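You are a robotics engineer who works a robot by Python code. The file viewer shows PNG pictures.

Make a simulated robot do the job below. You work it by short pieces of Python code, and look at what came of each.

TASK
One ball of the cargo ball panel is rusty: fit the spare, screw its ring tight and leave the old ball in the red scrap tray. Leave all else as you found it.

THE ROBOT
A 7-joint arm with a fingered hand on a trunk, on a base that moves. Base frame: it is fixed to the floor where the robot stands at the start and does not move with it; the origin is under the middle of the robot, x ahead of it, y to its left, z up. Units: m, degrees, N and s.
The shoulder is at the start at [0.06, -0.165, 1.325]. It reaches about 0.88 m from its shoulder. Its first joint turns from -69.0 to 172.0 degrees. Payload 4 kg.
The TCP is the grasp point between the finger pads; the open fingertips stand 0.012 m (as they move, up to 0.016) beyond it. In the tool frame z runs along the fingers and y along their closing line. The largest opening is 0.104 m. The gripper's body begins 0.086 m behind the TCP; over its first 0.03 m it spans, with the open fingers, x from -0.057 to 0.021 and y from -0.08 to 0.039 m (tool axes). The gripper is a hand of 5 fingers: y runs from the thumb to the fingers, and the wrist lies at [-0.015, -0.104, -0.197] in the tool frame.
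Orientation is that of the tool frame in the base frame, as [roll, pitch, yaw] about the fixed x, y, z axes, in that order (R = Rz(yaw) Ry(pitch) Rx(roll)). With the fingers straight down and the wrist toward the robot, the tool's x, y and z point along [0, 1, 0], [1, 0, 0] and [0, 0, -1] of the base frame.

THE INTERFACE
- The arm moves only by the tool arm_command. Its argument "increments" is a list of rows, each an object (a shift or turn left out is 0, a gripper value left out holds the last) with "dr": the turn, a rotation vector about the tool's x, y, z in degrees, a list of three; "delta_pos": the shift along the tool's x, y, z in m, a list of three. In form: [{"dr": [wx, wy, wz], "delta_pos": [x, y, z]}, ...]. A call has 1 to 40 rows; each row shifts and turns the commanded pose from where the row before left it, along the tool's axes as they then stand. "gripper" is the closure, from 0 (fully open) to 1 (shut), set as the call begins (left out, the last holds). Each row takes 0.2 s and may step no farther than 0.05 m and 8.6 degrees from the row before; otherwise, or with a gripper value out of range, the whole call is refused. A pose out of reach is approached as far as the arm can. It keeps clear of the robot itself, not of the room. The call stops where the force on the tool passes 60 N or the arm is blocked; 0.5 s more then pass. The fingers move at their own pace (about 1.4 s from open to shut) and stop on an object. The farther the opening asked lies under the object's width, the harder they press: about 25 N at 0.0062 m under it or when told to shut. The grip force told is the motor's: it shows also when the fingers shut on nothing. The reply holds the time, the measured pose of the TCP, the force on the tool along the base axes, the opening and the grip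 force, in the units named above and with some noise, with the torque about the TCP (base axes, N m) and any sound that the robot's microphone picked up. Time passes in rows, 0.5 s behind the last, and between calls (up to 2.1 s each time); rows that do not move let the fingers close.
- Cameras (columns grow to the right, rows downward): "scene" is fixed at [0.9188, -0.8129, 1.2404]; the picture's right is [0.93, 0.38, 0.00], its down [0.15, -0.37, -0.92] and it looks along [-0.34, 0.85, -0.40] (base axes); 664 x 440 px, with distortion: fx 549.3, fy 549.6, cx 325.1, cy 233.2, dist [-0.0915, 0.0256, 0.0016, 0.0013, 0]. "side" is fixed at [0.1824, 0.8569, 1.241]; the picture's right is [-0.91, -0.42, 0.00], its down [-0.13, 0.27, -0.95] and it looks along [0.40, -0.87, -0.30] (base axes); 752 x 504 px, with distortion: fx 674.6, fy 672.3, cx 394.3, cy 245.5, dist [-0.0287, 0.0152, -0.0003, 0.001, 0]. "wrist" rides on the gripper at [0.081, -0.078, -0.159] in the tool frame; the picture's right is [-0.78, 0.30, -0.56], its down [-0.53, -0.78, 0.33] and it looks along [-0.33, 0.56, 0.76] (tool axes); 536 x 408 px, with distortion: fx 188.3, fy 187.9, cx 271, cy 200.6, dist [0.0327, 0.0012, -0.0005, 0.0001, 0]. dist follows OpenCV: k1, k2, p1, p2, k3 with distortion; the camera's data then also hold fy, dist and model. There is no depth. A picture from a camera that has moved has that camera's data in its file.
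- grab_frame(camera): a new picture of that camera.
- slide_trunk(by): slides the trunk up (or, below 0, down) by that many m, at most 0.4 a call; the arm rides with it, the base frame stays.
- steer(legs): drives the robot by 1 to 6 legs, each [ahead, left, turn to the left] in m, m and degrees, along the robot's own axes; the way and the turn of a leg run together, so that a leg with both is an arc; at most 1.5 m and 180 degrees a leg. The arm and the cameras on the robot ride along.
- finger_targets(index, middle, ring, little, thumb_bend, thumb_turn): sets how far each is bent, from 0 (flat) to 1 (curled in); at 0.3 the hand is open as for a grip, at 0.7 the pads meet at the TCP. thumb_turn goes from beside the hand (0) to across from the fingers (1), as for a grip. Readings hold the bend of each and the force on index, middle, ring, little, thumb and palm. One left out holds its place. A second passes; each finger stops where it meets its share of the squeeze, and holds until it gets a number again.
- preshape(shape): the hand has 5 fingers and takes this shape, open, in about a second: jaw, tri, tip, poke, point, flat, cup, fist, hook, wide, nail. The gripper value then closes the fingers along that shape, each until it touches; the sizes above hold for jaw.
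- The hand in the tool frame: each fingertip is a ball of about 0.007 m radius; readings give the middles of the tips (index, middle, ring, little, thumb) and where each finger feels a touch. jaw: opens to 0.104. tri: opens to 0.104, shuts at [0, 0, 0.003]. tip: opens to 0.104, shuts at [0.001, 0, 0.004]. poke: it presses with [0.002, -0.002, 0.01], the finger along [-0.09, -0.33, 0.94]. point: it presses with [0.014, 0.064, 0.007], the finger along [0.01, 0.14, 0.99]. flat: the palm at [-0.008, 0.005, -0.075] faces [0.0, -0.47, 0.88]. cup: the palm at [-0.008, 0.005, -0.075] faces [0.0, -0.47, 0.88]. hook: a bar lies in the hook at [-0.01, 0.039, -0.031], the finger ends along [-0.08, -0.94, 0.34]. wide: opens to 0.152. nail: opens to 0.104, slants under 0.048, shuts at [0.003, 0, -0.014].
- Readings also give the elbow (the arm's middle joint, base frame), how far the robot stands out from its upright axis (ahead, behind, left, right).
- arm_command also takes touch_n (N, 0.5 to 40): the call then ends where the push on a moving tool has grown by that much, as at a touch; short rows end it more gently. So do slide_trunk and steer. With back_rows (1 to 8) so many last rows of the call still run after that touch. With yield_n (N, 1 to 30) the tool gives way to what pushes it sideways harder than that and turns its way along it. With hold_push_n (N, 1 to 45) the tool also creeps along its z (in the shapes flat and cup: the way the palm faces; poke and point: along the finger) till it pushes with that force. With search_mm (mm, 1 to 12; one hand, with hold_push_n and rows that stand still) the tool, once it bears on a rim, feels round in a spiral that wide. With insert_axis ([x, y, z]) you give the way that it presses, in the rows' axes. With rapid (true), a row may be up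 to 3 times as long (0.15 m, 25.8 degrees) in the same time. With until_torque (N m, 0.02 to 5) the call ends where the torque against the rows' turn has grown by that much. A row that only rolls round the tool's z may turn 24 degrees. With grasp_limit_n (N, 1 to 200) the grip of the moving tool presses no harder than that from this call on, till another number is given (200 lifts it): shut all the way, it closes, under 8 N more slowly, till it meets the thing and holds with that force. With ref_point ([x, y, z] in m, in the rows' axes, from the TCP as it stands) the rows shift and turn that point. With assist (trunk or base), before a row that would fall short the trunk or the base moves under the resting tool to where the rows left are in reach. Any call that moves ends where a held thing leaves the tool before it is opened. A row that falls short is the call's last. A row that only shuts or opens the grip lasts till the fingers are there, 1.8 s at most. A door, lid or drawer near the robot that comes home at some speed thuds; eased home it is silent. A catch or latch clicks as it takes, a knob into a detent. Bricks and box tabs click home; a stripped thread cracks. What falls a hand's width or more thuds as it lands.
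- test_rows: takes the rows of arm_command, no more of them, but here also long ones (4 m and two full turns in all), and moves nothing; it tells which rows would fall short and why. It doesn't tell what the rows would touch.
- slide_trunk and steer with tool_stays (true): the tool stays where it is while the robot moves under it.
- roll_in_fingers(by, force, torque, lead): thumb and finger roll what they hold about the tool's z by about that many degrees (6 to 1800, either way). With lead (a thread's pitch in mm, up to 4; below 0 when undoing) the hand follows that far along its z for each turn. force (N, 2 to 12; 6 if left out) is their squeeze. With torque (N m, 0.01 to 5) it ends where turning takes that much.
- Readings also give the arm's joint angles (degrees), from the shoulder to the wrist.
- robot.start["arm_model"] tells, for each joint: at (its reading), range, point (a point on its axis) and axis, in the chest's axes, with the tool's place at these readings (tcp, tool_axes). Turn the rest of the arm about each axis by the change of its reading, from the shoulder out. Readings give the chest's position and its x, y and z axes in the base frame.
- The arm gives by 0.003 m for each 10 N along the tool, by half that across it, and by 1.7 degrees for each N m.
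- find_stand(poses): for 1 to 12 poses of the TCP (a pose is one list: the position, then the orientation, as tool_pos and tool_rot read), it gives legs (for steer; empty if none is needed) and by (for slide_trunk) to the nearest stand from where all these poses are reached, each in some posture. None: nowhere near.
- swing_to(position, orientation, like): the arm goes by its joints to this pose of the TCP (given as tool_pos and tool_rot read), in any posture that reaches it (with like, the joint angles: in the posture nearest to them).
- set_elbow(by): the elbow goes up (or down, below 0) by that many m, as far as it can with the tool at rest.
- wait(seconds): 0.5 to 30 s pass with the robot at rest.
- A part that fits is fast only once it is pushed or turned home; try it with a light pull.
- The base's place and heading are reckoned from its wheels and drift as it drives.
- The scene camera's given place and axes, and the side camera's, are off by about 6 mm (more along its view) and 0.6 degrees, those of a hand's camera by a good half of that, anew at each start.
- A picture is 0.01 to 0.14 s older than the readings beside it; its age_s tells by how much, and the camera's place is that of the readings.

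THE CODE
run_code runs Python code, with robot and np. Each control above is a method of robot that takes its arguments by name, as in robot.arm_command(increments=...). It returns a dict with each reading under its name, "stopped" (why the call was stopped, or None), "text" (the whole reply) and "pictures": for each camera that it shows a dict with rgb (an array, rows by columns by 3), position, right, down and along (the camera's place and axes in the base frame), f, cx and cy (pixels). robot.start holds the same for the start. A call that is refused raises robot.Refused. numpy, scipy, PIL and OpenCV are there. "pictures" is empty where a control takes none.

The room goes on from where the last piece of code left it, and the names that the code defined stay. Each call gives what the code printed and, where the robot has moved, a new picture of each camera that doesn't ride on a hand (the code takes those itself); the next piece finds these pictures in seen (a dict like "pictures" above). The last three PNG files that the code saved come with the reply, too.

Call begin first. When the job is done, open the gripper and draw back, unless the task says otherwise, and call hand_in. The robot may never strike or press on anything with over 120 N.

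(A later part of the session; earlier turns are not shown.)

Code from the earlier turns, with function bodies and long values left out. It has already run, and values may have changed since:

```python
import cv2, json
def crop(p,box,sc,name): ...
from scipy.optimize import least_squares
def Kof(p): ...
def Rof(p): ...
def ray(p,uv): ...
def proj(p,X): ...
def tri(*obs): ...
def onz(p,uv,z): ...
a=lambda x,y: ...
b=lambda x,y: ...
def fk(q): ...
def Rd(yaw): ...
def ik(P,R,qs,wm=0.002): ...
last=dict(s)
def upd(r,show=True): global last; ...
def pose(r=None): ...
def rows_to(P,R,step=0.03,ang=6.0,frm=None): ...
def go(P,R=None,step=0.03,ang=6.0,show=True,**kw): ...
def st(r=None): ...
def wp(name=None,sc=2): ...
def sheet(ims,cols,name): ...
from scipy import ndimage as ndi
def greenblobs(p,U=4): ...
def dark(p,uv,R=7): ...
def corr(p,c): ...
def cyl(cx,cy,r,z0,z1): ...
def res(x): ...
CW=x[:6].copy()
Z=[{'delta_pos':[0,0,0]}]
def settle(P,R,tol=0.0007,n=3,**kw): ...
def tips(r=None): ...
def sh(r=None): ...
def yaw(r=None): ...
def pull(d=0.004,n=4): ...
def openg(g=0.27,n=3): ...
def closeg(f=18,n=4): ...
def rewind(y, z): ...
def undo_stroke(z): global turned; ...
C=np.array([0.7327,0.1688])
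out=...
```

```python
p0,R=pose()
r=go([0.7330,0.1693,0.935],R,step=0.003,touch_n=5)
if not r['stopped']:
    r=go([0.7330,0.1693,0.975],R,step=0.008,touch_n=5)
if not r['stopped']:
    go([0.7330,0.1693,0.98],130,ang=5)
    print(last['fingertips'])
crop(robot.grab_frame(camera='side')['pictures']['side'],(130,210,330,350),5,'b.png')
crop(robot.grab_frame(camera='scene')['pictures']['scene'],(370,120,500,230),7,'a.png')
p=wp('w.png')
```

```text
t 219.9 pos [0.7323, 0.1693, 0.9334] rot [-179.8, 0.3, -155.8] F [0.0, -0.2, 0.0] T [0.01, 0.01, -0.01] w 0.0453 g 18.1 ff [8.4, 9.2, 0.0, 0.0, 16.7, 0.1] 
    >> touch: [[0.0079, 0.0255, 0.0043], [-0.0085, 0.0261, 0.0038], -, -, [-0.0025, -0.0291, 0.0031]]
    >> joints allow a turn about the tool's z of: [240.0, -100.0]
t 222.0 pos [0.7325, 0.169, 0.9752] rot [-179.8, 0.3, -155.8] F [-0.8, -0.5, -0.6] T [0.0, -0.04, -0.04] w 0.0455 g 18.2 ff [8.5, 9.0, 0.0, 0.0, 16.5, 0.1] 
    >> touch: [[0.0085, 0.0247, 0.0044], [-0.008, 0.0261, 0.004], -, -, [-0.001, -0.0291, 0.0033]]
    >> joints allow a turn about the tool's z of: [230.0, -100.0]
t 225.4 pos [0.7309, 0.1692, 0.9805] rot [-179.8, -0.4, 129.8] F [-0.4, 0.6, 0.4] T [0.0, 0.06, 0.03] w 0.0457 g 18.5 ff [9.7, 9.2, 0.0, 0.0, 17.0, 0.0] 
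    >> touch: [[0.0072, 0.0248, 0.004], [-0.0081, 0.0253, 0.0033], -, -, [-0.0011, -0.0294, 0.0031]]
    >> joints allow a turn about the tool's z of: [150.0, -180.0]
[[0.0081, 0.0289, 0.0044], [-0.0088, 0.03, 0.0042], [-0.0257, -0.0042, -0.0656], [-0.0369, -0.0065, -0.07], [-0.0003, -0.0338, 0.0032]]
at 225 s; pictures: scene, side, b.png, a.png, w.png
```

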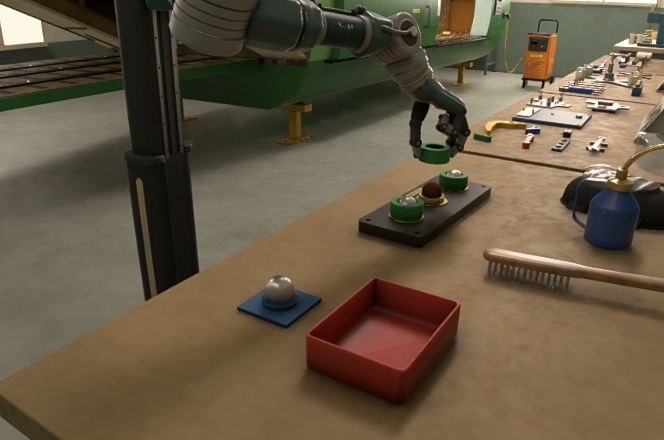

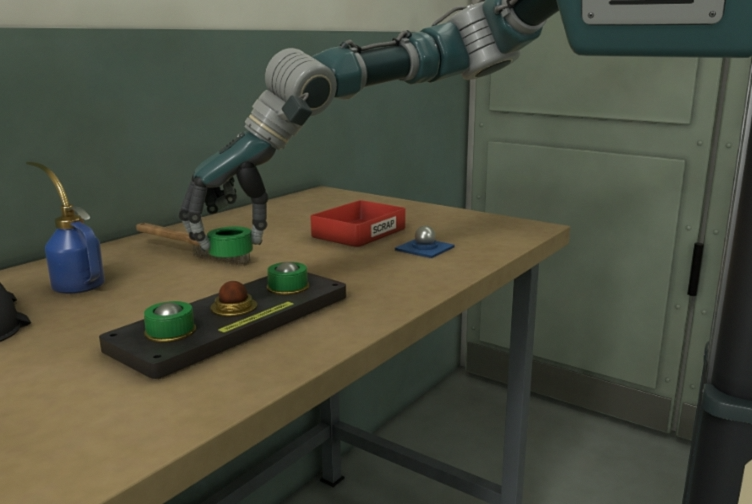

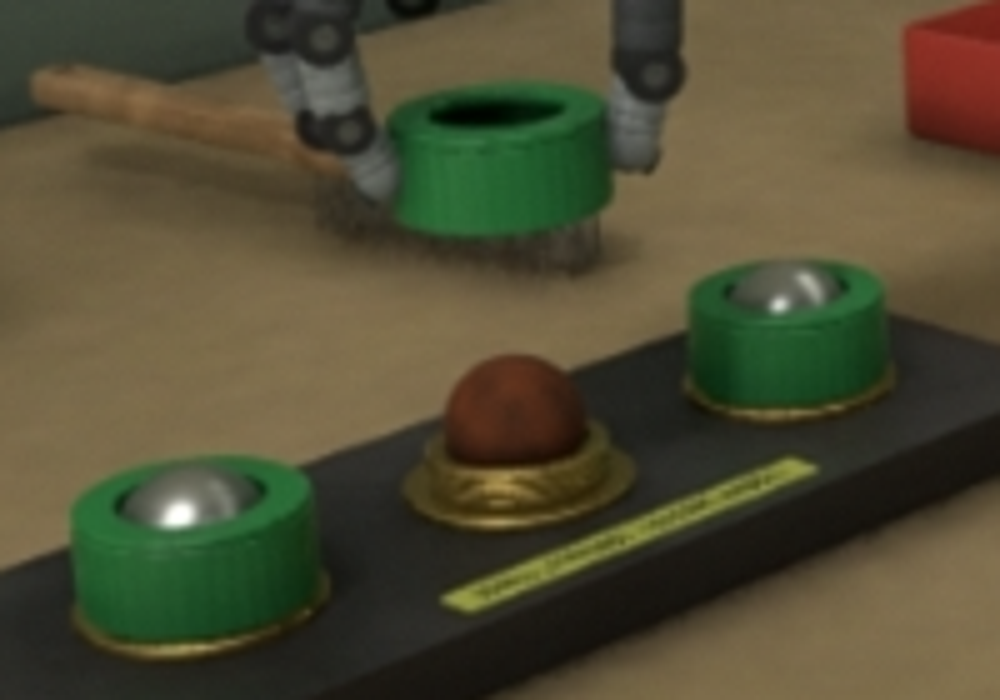

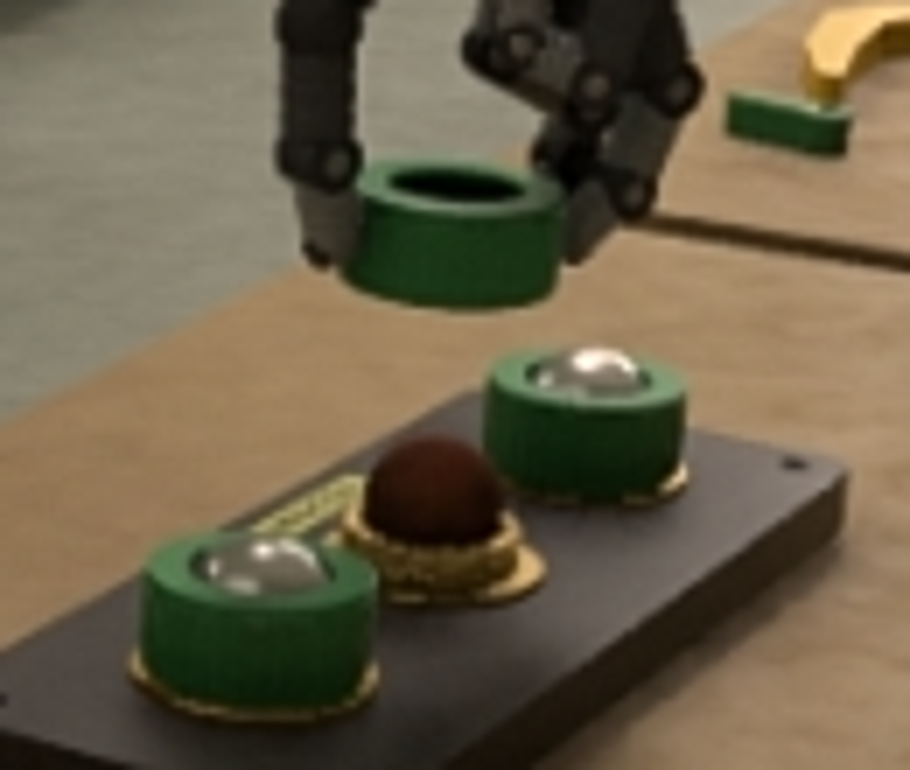

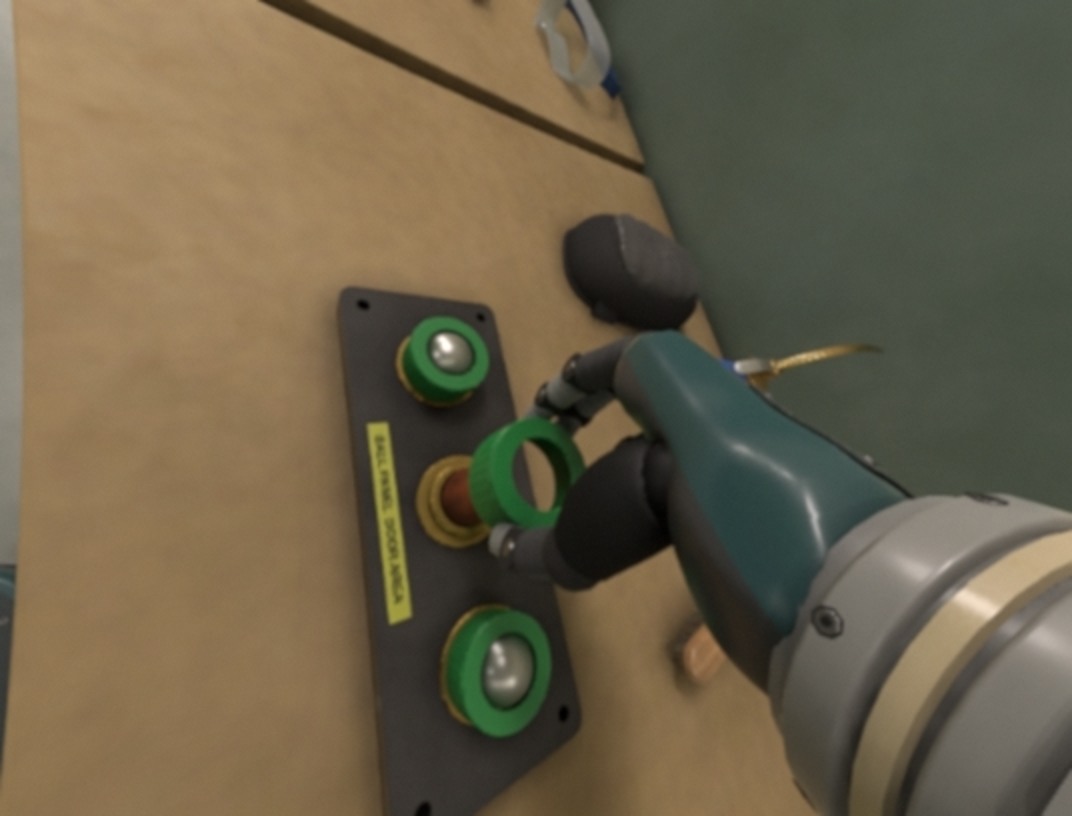

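```python
RS=np.array([0.68,-0.09])
go([*RS,0.98],100,step=0.02)
go([*RS,0.90],100,step=0.015,touch_n=4);settle([*RS,0.90],100)
r=upd(robot.arm_command(increments=[{'delta_pos':[0,0,0.002]}]*15,touch_n=2.5))
print(last['joint angles'])
p=wp('w.png')
```

```text
t 228.8 pos [0.6821, -0.0901, 0.9787] rot [179.9, -0.2, 100.3] F [-0.1, 0.1, -0.3] T [-0.01, 0.0, 0.0] w 0.0459 g 17.8 ff [9.5, 9.2, 0.0, 0.1, 17.5, 0.0] 
    >> touch: [[0.0083, 0.0247, 0.0041], [-0.0072, 0.0241, 0.0046], -, -, [-0.0015, -0.0307, 0.0039]]
    >> joints allow a turn about the tool's z of: [130.0, -20.0]
t 232.9 pos [0.6791, -0.0905, 0.9006] rot [179.9, 0.3, 99.8] F [0.3, 0.2, -0.2] T [0.0, 0.03, 0.01] w 0.0458 g 18.0 ff [9.4, 8.9, 0.0, 0.0, 17.2, 0.1] 
    >> touch: [[0.0072, 0.0254, 0.0041], [-0.0081, 0.0246, 0.0039], -, -, [-0.0017, -0.0306, 0.0025]]
    >> joints allow a turn about the tool's z of: [150.0, -20.0]
t 235.3 pos [0.6788, -0.0893, 0.8988] rot [-179.9, -0.3, 99.8] F [-0.4, 1.3, -0.8] T [0.01, -0.03, 0.01] w 0.0454 g 17.9 ff [9.2, 9.2, 0.1, 0.0, 17.3, 0.1] 
    >> touch: [[0.0083, 0.025, 0.0043], [-0.0074, 0.0247, 0.0039], -, -, [-0.0007, -0.0304, 0.0027]]
    >> joints allow a turn about the tool's z of: [150.0, -20.0]
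t 238.6 pos [0.6794, -0.0909, 0.8772] rot [180.0, -0.3, 99.8] F [0.6, 0.3, 0.6] T [0.0, -0.04, 0.0] w 0.0454 g 18.0 ff [9.6, 9.2, 0.1, 0.0, 17.4, 0.0] STOP stopped in row 14: the force on the tool changed by as much as was asked; the commanded pose now lies on the row's line, as far along as the tool got
    >> touch: [[0.0081, 0.0248, 0.0047], [-0.0074, 0.0251, 0.0033], -, -, [0.0003, -0.03, 0.0026]]
    >> joints allow a turn about the tool's z of: [150.0, -20.0]
    >> stopped in row 14: the force on the tool changed by as much as was asked; the commanded pose now lies on the row's line, as far along as the tool got
[38.4, 63.7, -79.0, 100.3, 22.4, -33.0, 59.4]
at 239 s; pictures: scene, side, w.png
```

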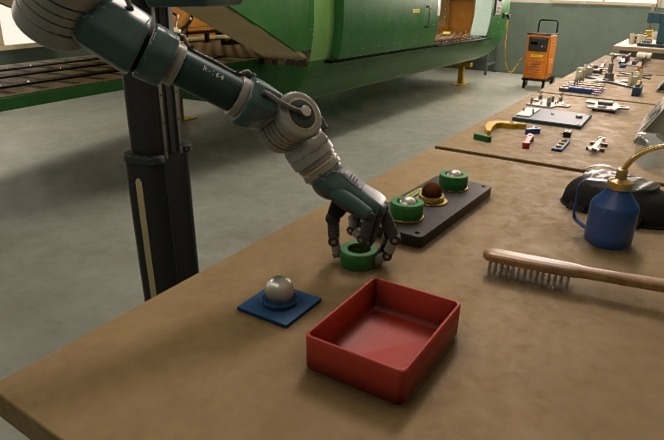

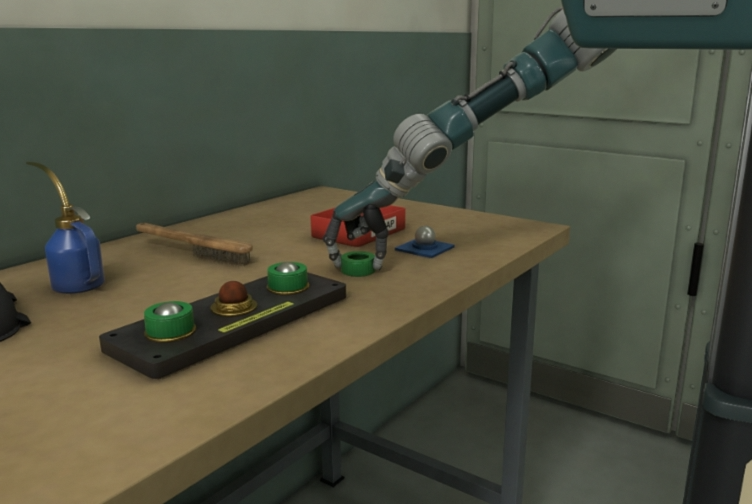

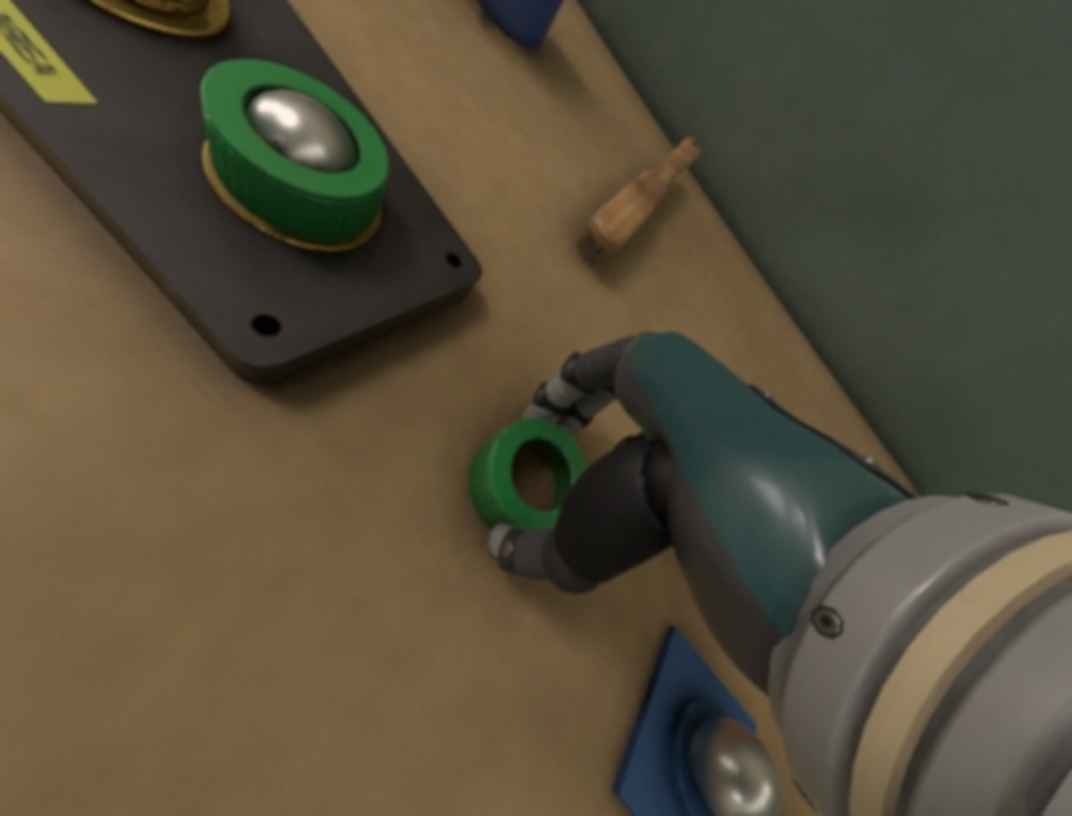

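```python
RSpose=pose();RSimg=p
openg(0.25);sh()
go([*RS,0.90],100,step=0.006,show=False)
go([*RS,0.98],100,step=0.02)
print(last['elbow'])
upd(robot.set_elbow(by=-0.12));print(last['joint angles'],last['elbow'])
V2=[]
for P,y in [([0.68,-0.12,0.98],80),([0.625,-0.253,0.96],70),([0.625,-0.253,0.96],110),([0.70,-0.27,0.98],80)]:
    go(P,y); r=upd(robot.wait(seconds=0.6),False); print(r['joint angles'])
    V2.append((wp(),r))
sheet([v[0]['rgb'] for v in V2],2,'w.png')
```

```text
pos [0.6791, -0.0894, 0.8763] rot [-179.9, -0.3, 99.8] F [0.1, 0.2, 0.5] T [-0.02, 0.02, 0.0] w 0.0776 ff [0.1, 0.0, 0.0]  
t 242.6 pos [0.681, -0.0895, 0.9788] rot [-180.0, 0.2, 99.8] F [-0.2, -0.2, -0.7] T [0.01, -0.01, 0.03] w 0.0776 g 0.0 ff [0.0, 0.1, 0.0, 0.0, 0.1, 0.0] 
    >> joints allow a turn about the tool's z of: [130.0, -20.0]
[0.355, -0.3154, 1.2961]
t 244.4 pos [0.6803, -0.091, 0.9793] rot [180.0, -0.1, 100.2] F [0.1, 0.0, 0.1] T [0.01, 0.03, -0.01] w 0.0776 g 0.0 ff [0.1, 0.0, 0.0, 0.1, 0.0, 0.0] 
[5.2, 54.7, -20.4, 113.6, 38.1, -58.4, 24.4] [0.2965, -0.2685, 1.1751]
t 245.6 pos [0.6815, -0.1199, 0.98] rot [-180.0, -0.1, 80.0] F [-0.5, 0.1, -0.3] T [0.01, 0.02, 0.01] w 0.0776 g 0.0 ff [0.1, 0.1, 0.1, 0.0, 0.0, 0.0] 
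    >> joints allow a turn about the tool's z of: [70.0, -210.0]
[2.2, 50.6, -15.8, 115.2, 25.0, -68.1, 42.6]
t 247.7 pos [0.6241, -0.2537, 0.9607] rot [179.9, 0.0, 69.9] F [-0.5, 1.0, -0.1] T [-0.01, -0.02, -0.02] w 0.0776 g 0.0 ff [0.0, 0.0, 0.0, 0.1, 0.1, 0.1] 
    >> joints allow a turn about the tool's z of: [80.0, -30.0]
[-23.3, 60.8, 5.5, 110.3, 31.5, -53.3, 45.7]
t 250.2 pos [0.6256, -0.2532, 0.9607] rot [-179.8, -0.2, 109.9] F [0.4, 0.6, -0.3] T [-0.02, -0.03, -0.01] w 0.0779 g 0.1 ff [0.1, 0.0, 0.0, 0.0, 0.0, 0.1] 
    >> joints allow a turn about the tool's z of: [0.0, -160.0]
[-23.3, 81.9, -8.0, 98.3, 89.4, -24.6, -19.1]
t 252.3 pos [0.6993, -0.2692, 0.9799] rot [179.8, 0.3, 79.9] F [-0.1, -0.5, 1.0] T [0.01, -0.03, 0.02] w 0.0779 g 0.1 ff [0.1, 0.0, 0.0, 0.0, 0.0, 0.0] 
    >> joints allow a turn about the tool's z of: [100.0, -170.0]
[-0.2, 65.9, -12.1, 96.8, 46.6, -48.0, 29.1]
at 253 s; pictures: scene, side, w.png
```

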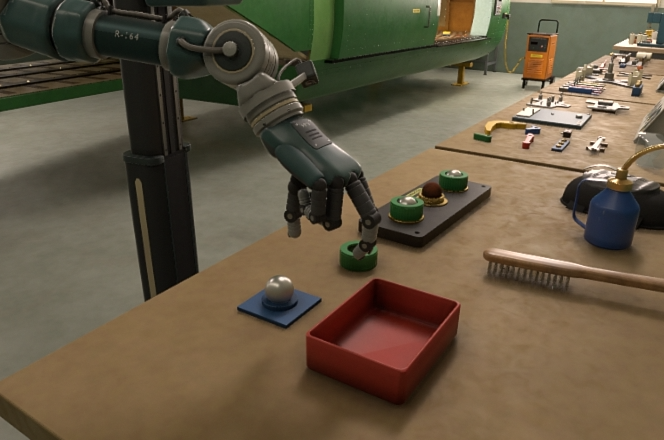

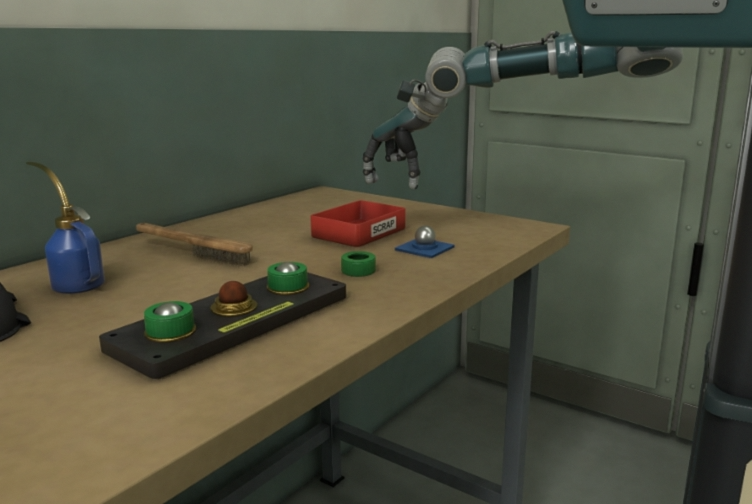

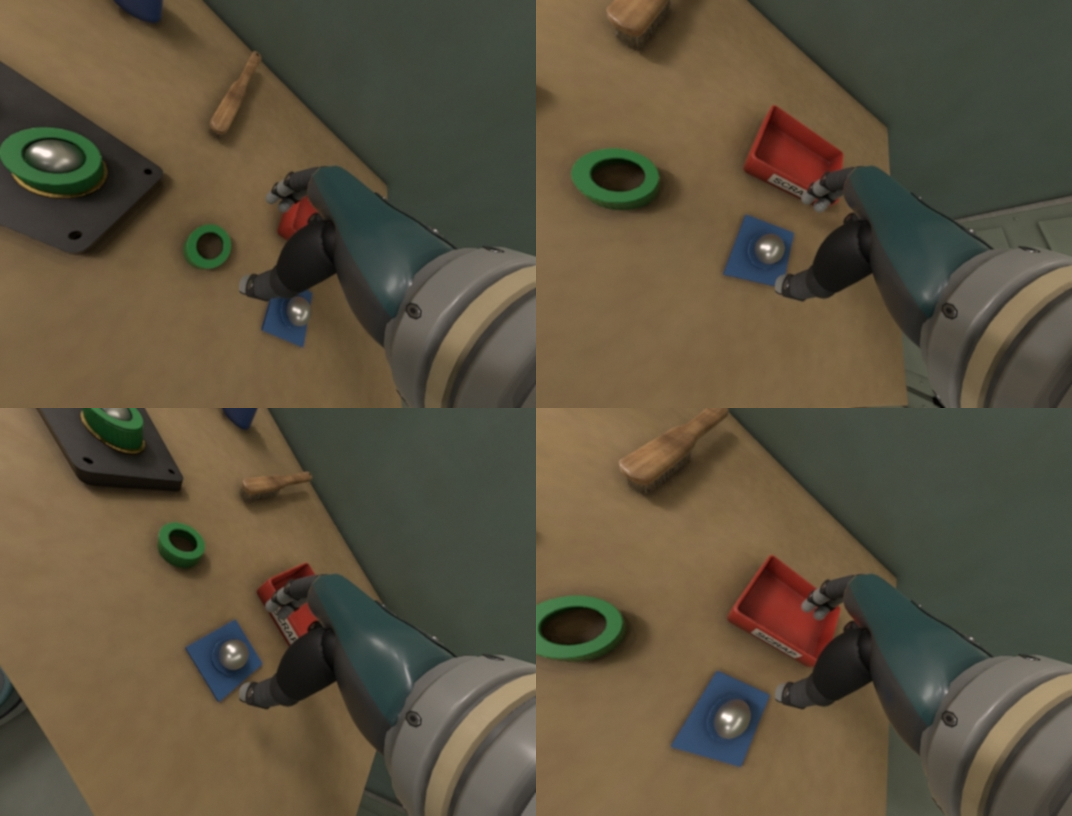

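```python
CV=[corr(v[0],CW) for v in V2]
guess=[(298,313),(233,248),(234,246),(196,310)]
ims=[];obs=[]
for p,g in zip(CV,guess):
    U=8;u,v=g;R=28
    im=cv2.resize(p['rgb'][v-R:v+R,u-R:u+R],None,fx=U,fy=U,interpolation=cv2.INTER_CUBIC).astype(float)
    bl=(im[...,2]-im[...,0])/(im[...,2]+im[...,0]+10)
    pts=[]
    for t in np.linspace(0,2*np.pi,48,endpoint=False):
        rr=np.arange(6,26,0.125);xs=(R+rr*np.cos(t))*U;ys=(R+rr*np.sin(t))*U
        val=ndi.map_coordinates(bl,[ys,xs],order=1)
        k=np.nonzero(val>0.10)[0]
        if len(k): pts.append((u-R+(xs[k[0]]+.5)/U-.5,v-R+(ys[k[0]]+.5)/U-.5))
    obs.append(np.array([ray(p,q)[1] for q in pts]))
    im=np.clip(im,0,255).astype(np.uint8).copy()
    for q in pts: cv2.circle(im,(int((q[0]-u+R+.5)*U),int((q[1]-v+R+.5)*U)),2,(255,0,0),-1)
    ims.append(im)
def f(x): return np.concatenate([np.linalg.norm(np.cross(x[:3]-p['position'],d),axis=1)-x[3] for p,d in zip(CV,obs)])
so=least_squares(f,[0.625,-0.253,0.885,0.019],loss='cauchy',f_scale=0.0005);print(so.x,np.median(abs(so.fun)))
SP=so.x[:3].copy()
sheet(ims,2,'w.png')
print('tray NL',tri((CV[1],(209,164)),(CV[3],(192,207)),(CV[2],(258,182))))
print('tray FL',tri((CV[1],(238,107)),(CV[3],(236,149)),(CV[2],(307,157))))
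print('NR',onz(CV[3],(275,256),0.905),'FR',onz(CV[1],(308,152),0.905))
```

```text
[ 0.6234 -0.2536  0.8856  0.0193] 0.0006457670542160728
tray NL (array([ 0.7448, -0.2083,  0.8654]), [0.0019, 0.0004, 0.0015])
tray FL (array([ 0.8464, -0.2309,  0.9048]), [0.0012, 0.0009, 0.0007])
NR [ 0.7035 -0.3353  0.905 ] FR [ 0.8251 -0.3855  0.905 ]
at 253 s; pictures: w.png
```

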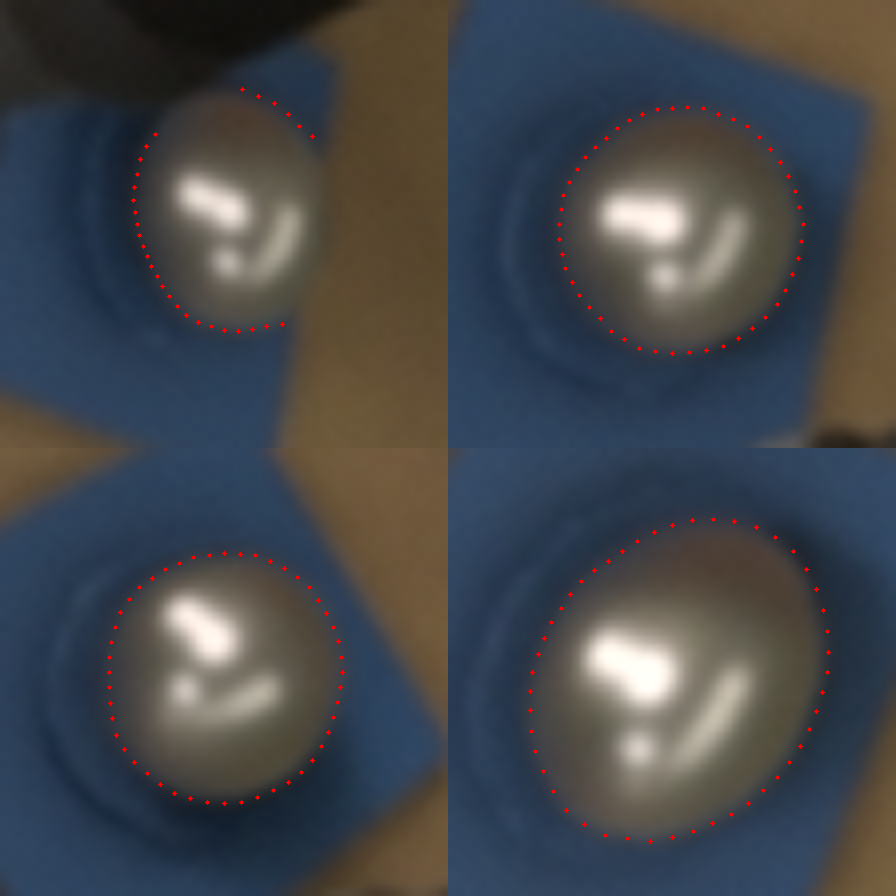

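```python
go([0.70,-0.05,0.99],80,show=False)
V3=[]
for P,y in [([*C,0.955],120),([0.72,0.13,0.96],100),([*C,0.94],77)]:
    go(P,y,show=False); r=upd(robot.wait(seconds=0.6)); print(r['joint angles'])
    V3.append((wp(),r))
CV=[corr(v[0],CW) for v in V3]
def fitball(CV,X0,test,R=36):
    ims=[];obs=[]
    for p in CV:
        U=6;u,v=proj(p,X0)[0].round().astype(int)
        im=cv2.resize(p['rgb'][v-R:v+R,u-R:u+R],None,fx=U,fy=U,interpolation=cv2.INTER_CUBIC).astype(float)
        bl=test(im);pts=[]
        for t in np.linspace(0,2*np.pi,48,endpoint=False):
            rr=np.arange(6,R-2,0.125);xs=(R+rr*np.cos(t))*U;ys=(R+rr*np.sin(t))*U
            val=ndi.map_coordinates(bl,[ys,xs],order=1)
            k=np.nonzero(val>0)[0]
            if len(k): pts.append((u-R+(xs[k[0]]+.5)/U-.5,v-R+(ys[k[0]]+.5)/U-.5))
        obs.append(np.array([ray(p,q)[1] for q in pts]))
        im=np.clip(im,0,255).astype(np.uint8).copy()
        for q in pts: cv2.circle(im,(int((q[0]-u+R+.5)*U),int((q[1]-v+R+.5)*U)),2,(0,255,255),-1)
        ims.append(im)
    def f(x): return np.concatenate([np.linalg.norm(np.cross(x[:3]-p['position'],d),axis=1)-0.019 for p,d in zip(CV,obs)])
    so=least_squares(f,X0,loss='cauchy',f_scale=0.0005);print(so.x,np.median(abs(so.fun)))
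    sheet(ims,len(ims),'w.png');return so.x
RB=fitball(CV,[*C,0.905],lambda im:(im[...,1]+2)/(im[...,0]+2)-0.62)
```

```text
t 257.7 pos [0.7303, 0.1691, 0.9557] rot [179.8, -0.6, 120.4] F [-0.8, -0.4, 0.6] T [-0.03, -0.01, 0.01] w 0.0779 g 0.1 ff [0.1, 0.0, 0.0, 0.0, 0.0, 0.1] 
    >> mean force: [-0.11, 0.04, -0.07]
[29.3, 24.5, -47.5, 99.5, 26.7, -65.8, 19.2]
t 259.9 pos [0.7213, 0.1318, 0.9602] rot [179.8, 0.3, 99.8] F [-0.2, 1.1, -0.5] T [-0.01, 0.04, -0.04] w 0.0779 g 0.1 ff [0.0, 0.1, 0.0, 0.1, 0.1, 0.0] 
    >> mean force: [-0.01, 0.18, 0.36]
[23.3, 24.1, -43.1, 105.7, 11.5, -75.2, 37.4]
t 261.8 pos [0.7322, 0.1676, 0.9394] rot [-179.8, 0.0, 77.1] F [0.5, -0.1, -0.4] T [0.0, -0.01, -0.03] w 0.0779 g 0.0 ff [0.0, 0.1, 0.0, 0.0, 0.0, 0.0] 
    >> mean force: [-0.25, 0.25, -0.1]
[23.4, 10.9, -44.7, 96.5, -6.9, -85.4, 57.0]
[0.7326 0.168  0.9001] 0.0003289583686484944
at 262 s; pictures: scene, side, w.png
```

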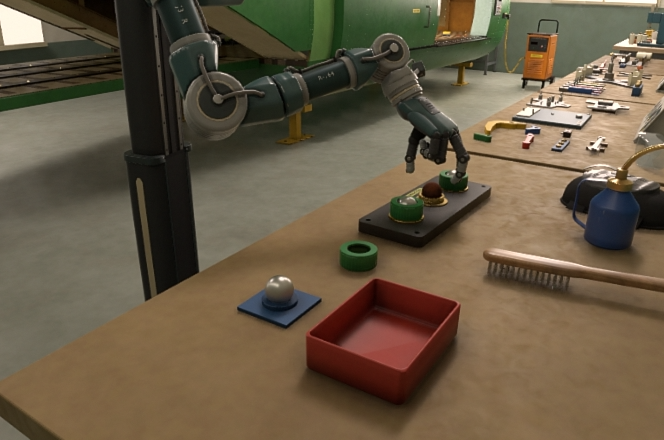

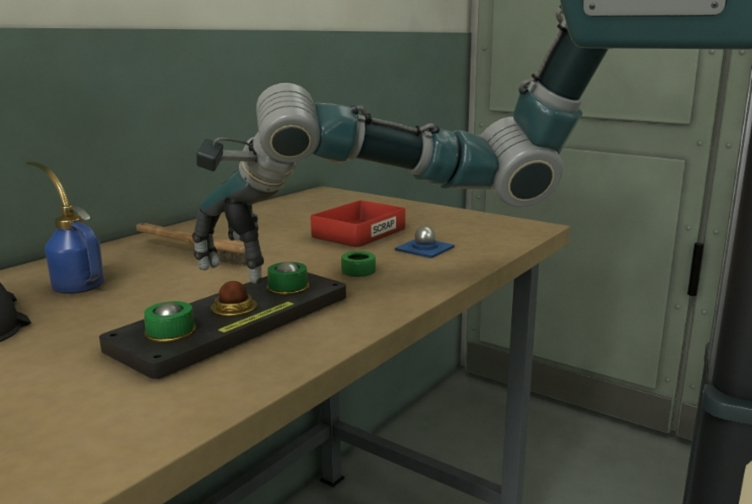

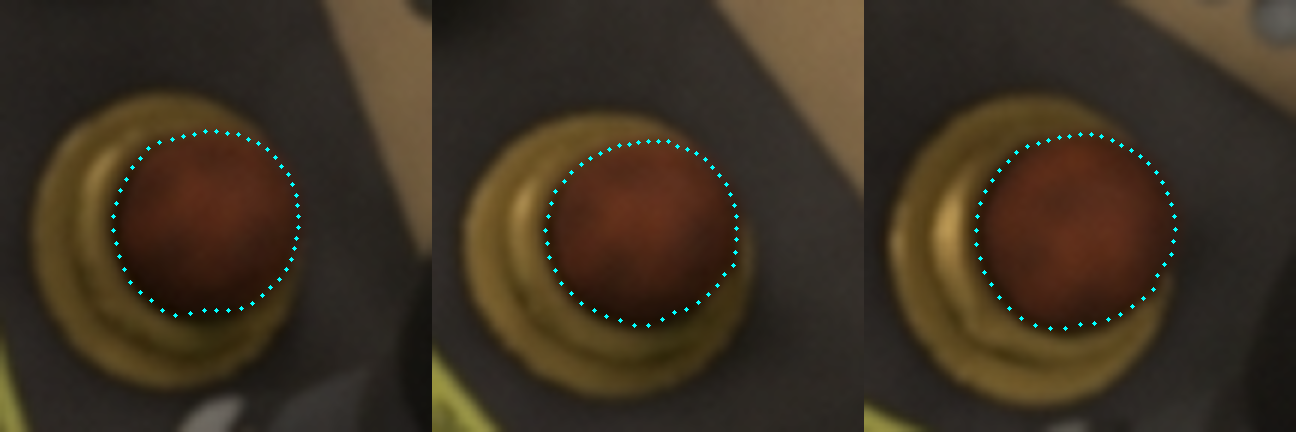

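```python
CB=np.array([0.7327,0.1685])
openg(0.47);sh()
go([*CB,0.925],77,step=0.008,show=False);settle([*CB,0.925],77)
go([*CB,0.9045],77,step=0.003,touch_n=3);settle([*CB,0.9045],77,touch_n=3)
closeg(7,5);st();print(last['fingertips'])
crop(robot.grab_frame(camera='side')['pictures']['side'],(170,240,300,340),7,'b.png')
crop(robot.grab_frame(camera='scene')['pictures']['scene'],(385,145,485,225),9,'a.png')
```

```text
pos [0.7323, 0.1676, 0.9394] rot [-179.8, 0.0, 77.1] F [-0.4, 0.9, -0.6] T [0.03, 0.01, 0.03] w 0.0546 ff [0.0, 0.0, 0.1]  
t 267.0 pos [0.7338, 0.1684, 0.9244] rot [-179.9, -0.3, 77.2] F [0.0, -0.2, 0.5] T [-0.03, 0.02, 0.01] w 0.0549 g 0.0 ff [0.0, 0.0, 0.0, 0.1, 0.0, 0.0] 
    >> joints allow a turn about the tool's z of: [80.0, -220.0]
t 268.9 pos [0.7304, 0.1685, 0.9062] rot [179.9, 0.1, 77.1] F [0.3, -0.4, -0.2] T [0.02, 0.0, -0.01] w 0.0549 g 0.0 ff [0.0, 0.1, 0.0, 0.0, 0.1, 0.0] 
    >> joints allow a turn about the tool's z of: [70.0, -190.0]
t 271.7 pos [0.7332, 0.1686, 0.905] rot [-179.9, -0.1, 77.1] F [0.4, 0.3, 0.1] T [0.01, -0.03, 0.02] w 0.0549 g 0.0 ff [0.0, 0.0, 0.0, 0.0, 0.0, 0.0] 
    >> joints allow a turn about the tool's z of: [70.0, -190.0]
t 273.7 pos [0.7337, 0.1671, 0.9063] rot [-180.0, -0.2, 77.1] F [1.8, 0.0, 2.6] T [0.01, -0.01, -0.01] w 0.0334 g 7.3 ff [3.9, 3.7, 0.0, 0.0, 5.6, 0.0] 
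    >> mean force: [0.67, -0.22, 1.4]
    >> touch: [[0.0068, 0.0185, 0.0061], [-0.006, 0.0202, 0.0092], -, -, [0.001, -0.0198, 0.0051]]
    >> joints allow a turn about the tool's z of: [70.0, -190.0]
[[0.0082, 0.0231, 0.0035], [-0.009, 0.0243, 0.0038], [-0.0245, -0.0072, -0.063], [-0.0357, -0.0063, -0.0678], [0.0004, -0.0247, 0.0025]]
at 274 s; pictures: scene, side, b.png, a.png
```

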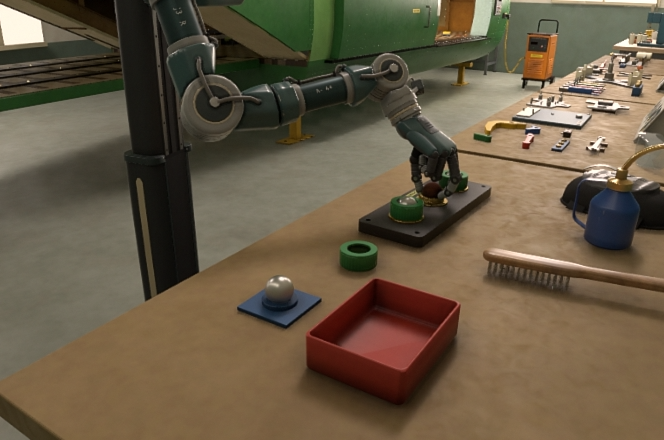

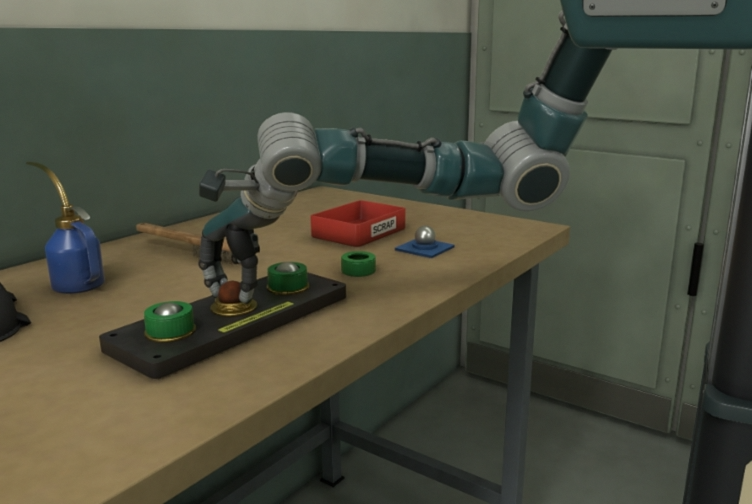

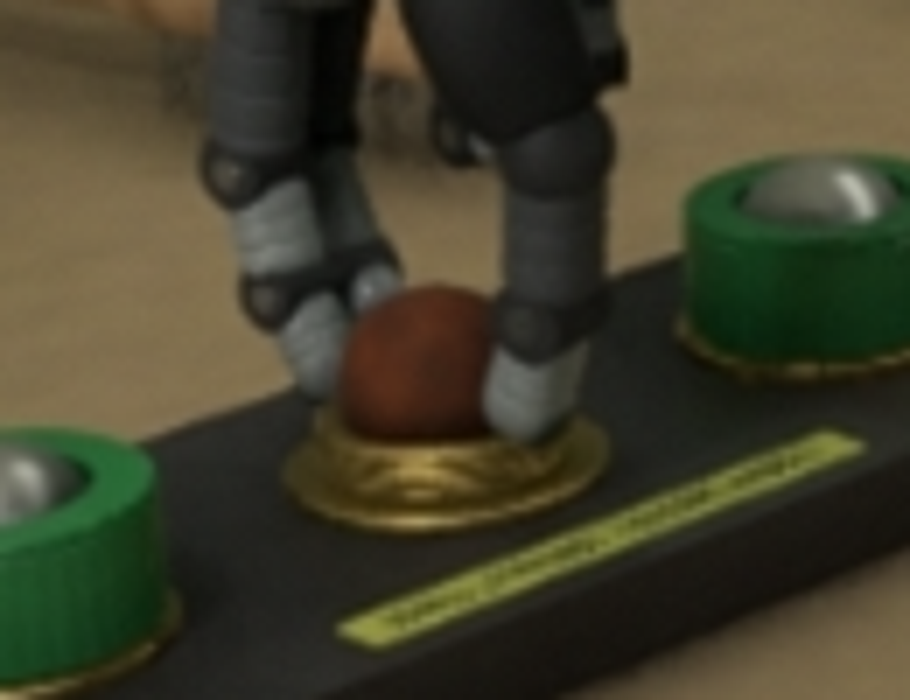

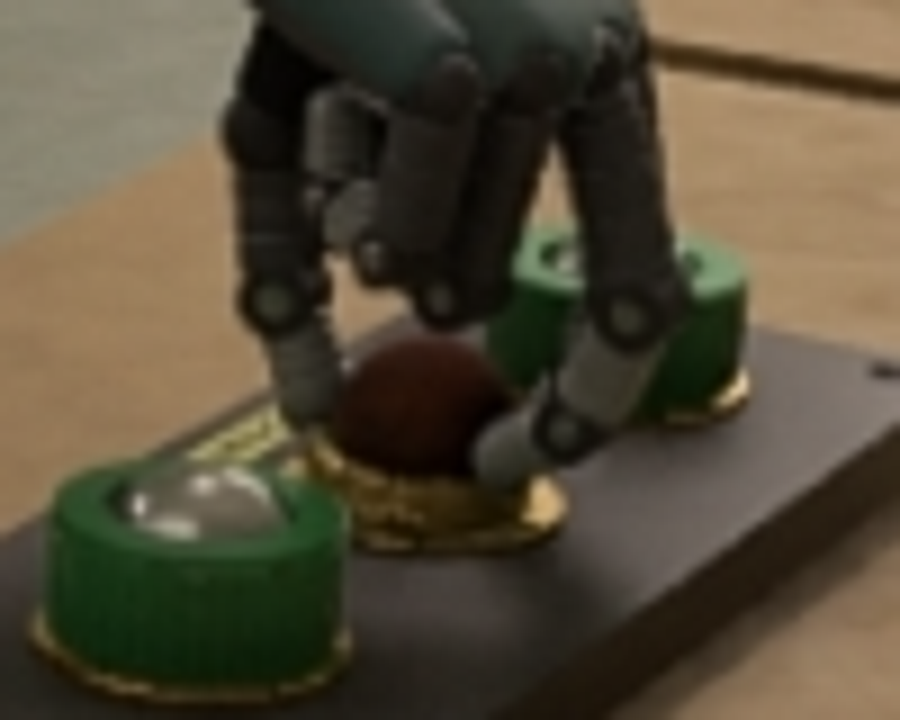

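```python
closeg(12,3);st();print(last['fingertips'])
r=upd(robot.arm_command(increments=[{'delta_pos':[0,0,-0.0015]}]*5+Z*4));print(r['fingertips'])
r=upd(robot.wait(seconds=2));print(r['fingertips'])
crop(robot.grab_frame(camera='side')['pictures']['side'],(170,240,300,340),7,'b.png')
crop(robot.grab_frame(camera='scene')['pictures']['scene'],(385,145,485,225),9,'a.png')
```

```text
t 274.4 pos [0.7337, 0.1668, 0.9062] rot [-180.0, -0.1, 77.1] F [1.7, -0.2, 2.1] T [-0.02, -0.06, -0.04] w 0.0334 g 11.4 ff [6.0, 7.2, 0.0, 0.0, 11.2, 0.0] 
    >> mean force: [2.29, -0.69, 2.28]
    >> touch: [[0.0074, 0.0178, 0.0055], [-0.0056, 0.0203, 0.0106], -, -, [-0.0001, -0.0187, 0.0044]]
    >> joints allow a turn about the tool's z of: [70.0, -190.0]
[[0.0082, 0.0231, 0.0035], [-0.0091, 0.0231, 0.0043], [-0.0246, -0.0049, -0.0651], [-0.0376, -0.0043, -0.069], [-0.0004, -0.0236, 0.0023]]
t 276.4 pos [0.7322, 0.1673, 0.9115] rot [-179.9, -0.1, 77.1] F [-0.1, 0.0, -2.7] T [0.03, -0.02, 0.02] w 0.0323 g 12.5 ff [5.5, 5.1, 0.0, 0.1, 10.2, 0.0] 
    >> mean force: [0.31, 0.02, -2.29]
    >> touch: [[0.0073, 0.018, 0.0033], [-0.0068, 0.0188, 0.0042], -, -, [0.0006, -0.0184, 0.0029]]
    >> joints allow a turn about the tool's z of: [80.0, -210.0]
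[[0.0082, 0.0231, 0.0035], [-0.0091, 0.0213, 0.0041], [-0.0246, -0.0049, -0.0651], [-0.0368, -0.0053, -0.071], [-0.0004, -0.0236, 0.0023]]
t 278.4 pos [0.7323, 0.1672, 0.9115] rot [-179.9, -0.1, 77.1] F [0.1, 0.1, -3.1] T [0.02, -0.01, 0.01] w 0.0305 g 11.8 ff [5.5, 4.8, 0.0, 0.1, 10.1, 0.0] 
    >> mean force: [-0.1, 0.07, -2.3]
    >> touch: [[0.0079, 0.0171, 0.0051], [-0.007, 0.0171, 0.0036], -, -, [0.0005, -0.0196, 0.0025]]
[[0.0092, 0.0218, 0.0039], [-0.0094, 0.0214, 0.0043], [-0.0252, -0.0037, -0.0648], [-0.0368, -0.0053, -0.071], [-0.0003, -0.0242, 0.0023]]
at 278 s; pictures: scene, side, b.png, a.png
```

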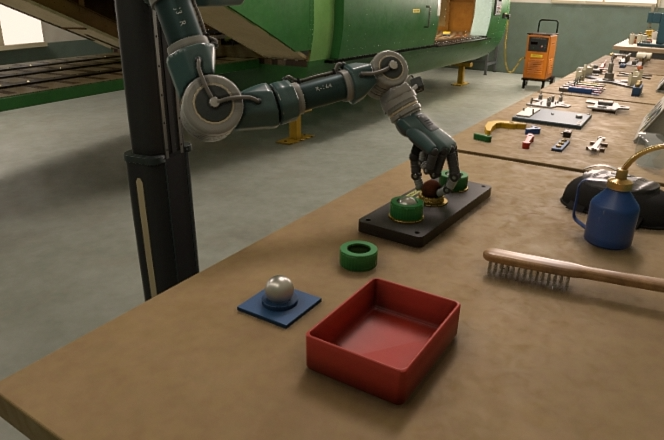

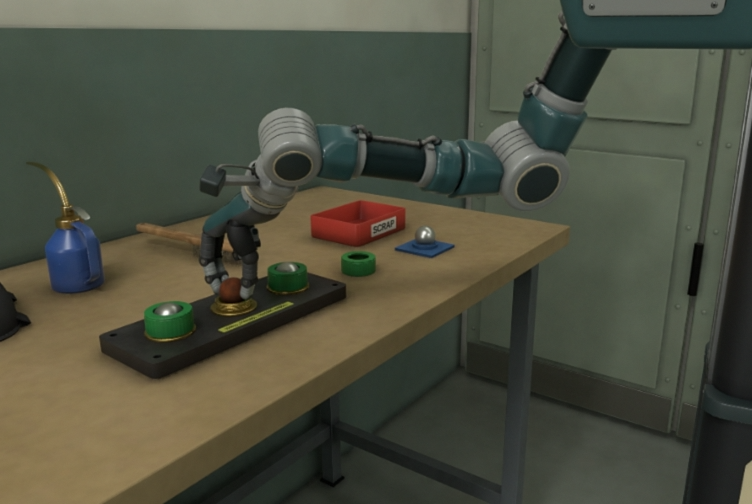

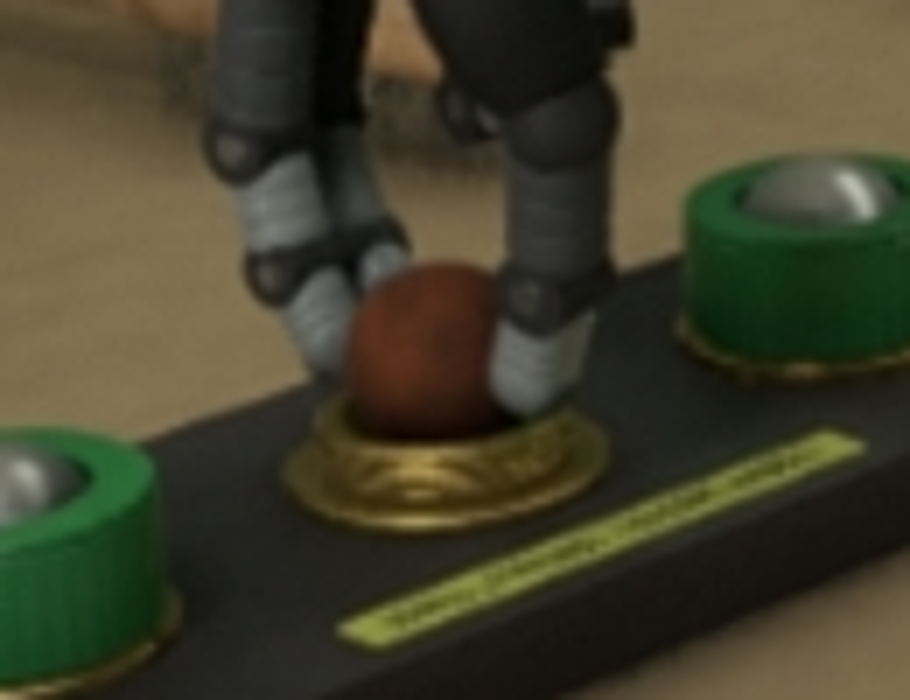

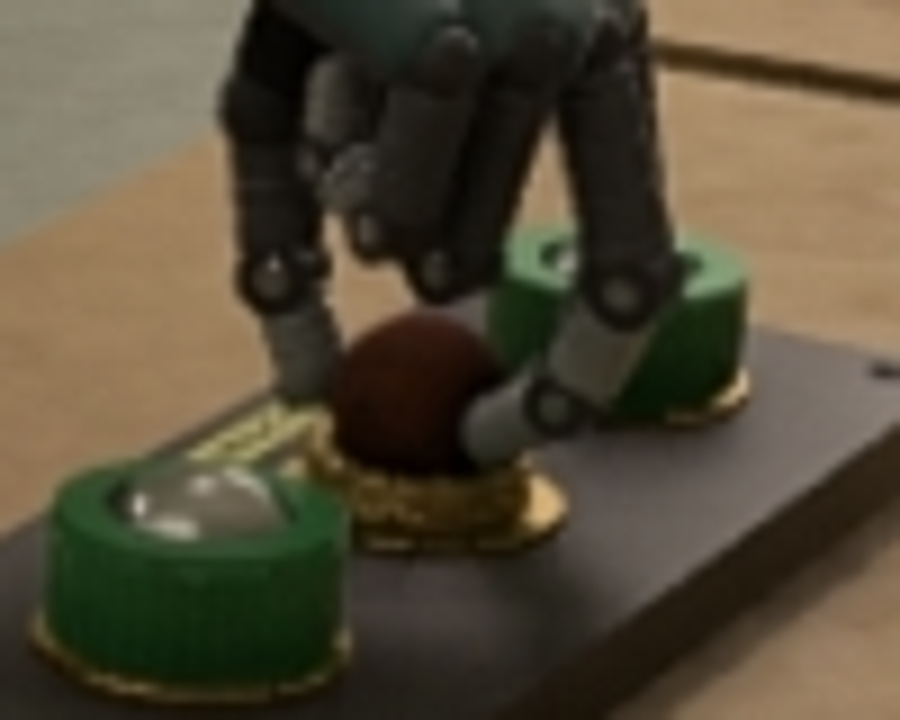

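```python
def rustc(p):
    im=p['rgb'][205:275,240:300].astype(float);m=((im[...,1]+2)/(im[...,0]+2)<0.6)&(im[...,0]>35)
    ys,xs=np.nonzero(m);return np.round([xs.mean()+240,ys.mean()+205,len(xs)],2)
pa=wp();print(rustc(pa))
for i in range(2):
    r=upd(robot.wait(seconds=4),False);pb=wp();print(rustc(pb),r['width'],r['mean force'],r['fingertips'][0],r['fingertips'][1],r['fingertips'][4])
sheet([cv2.resize(q['rgb'][180:300,210:330],None,fx=5,fy=5,interpolation=cv2.INTER_CUBIC) for q in (pa,pb)],2,'w.png')
```

```text
[262.41 236.31 923.  ]
[262.25 236.12 919.  ] 0.0308 [-0.01, 0.07, -2.14] [0.0092, 0.0218, 0.0039] [-0.0094, 0.0214, 0.0043] [-0.0003, -0.0242, 0.0023]
[262.58 236.36 916.  ] 0.0309 [0.05, -0.06, -2.17] [0.0092, 0.0218, 0.0039] [-0.0098, 0.0211, 0.0036] [0.0, -0.0248, 0.0034]
at 286 s; pictures: scene, side, w.png
```

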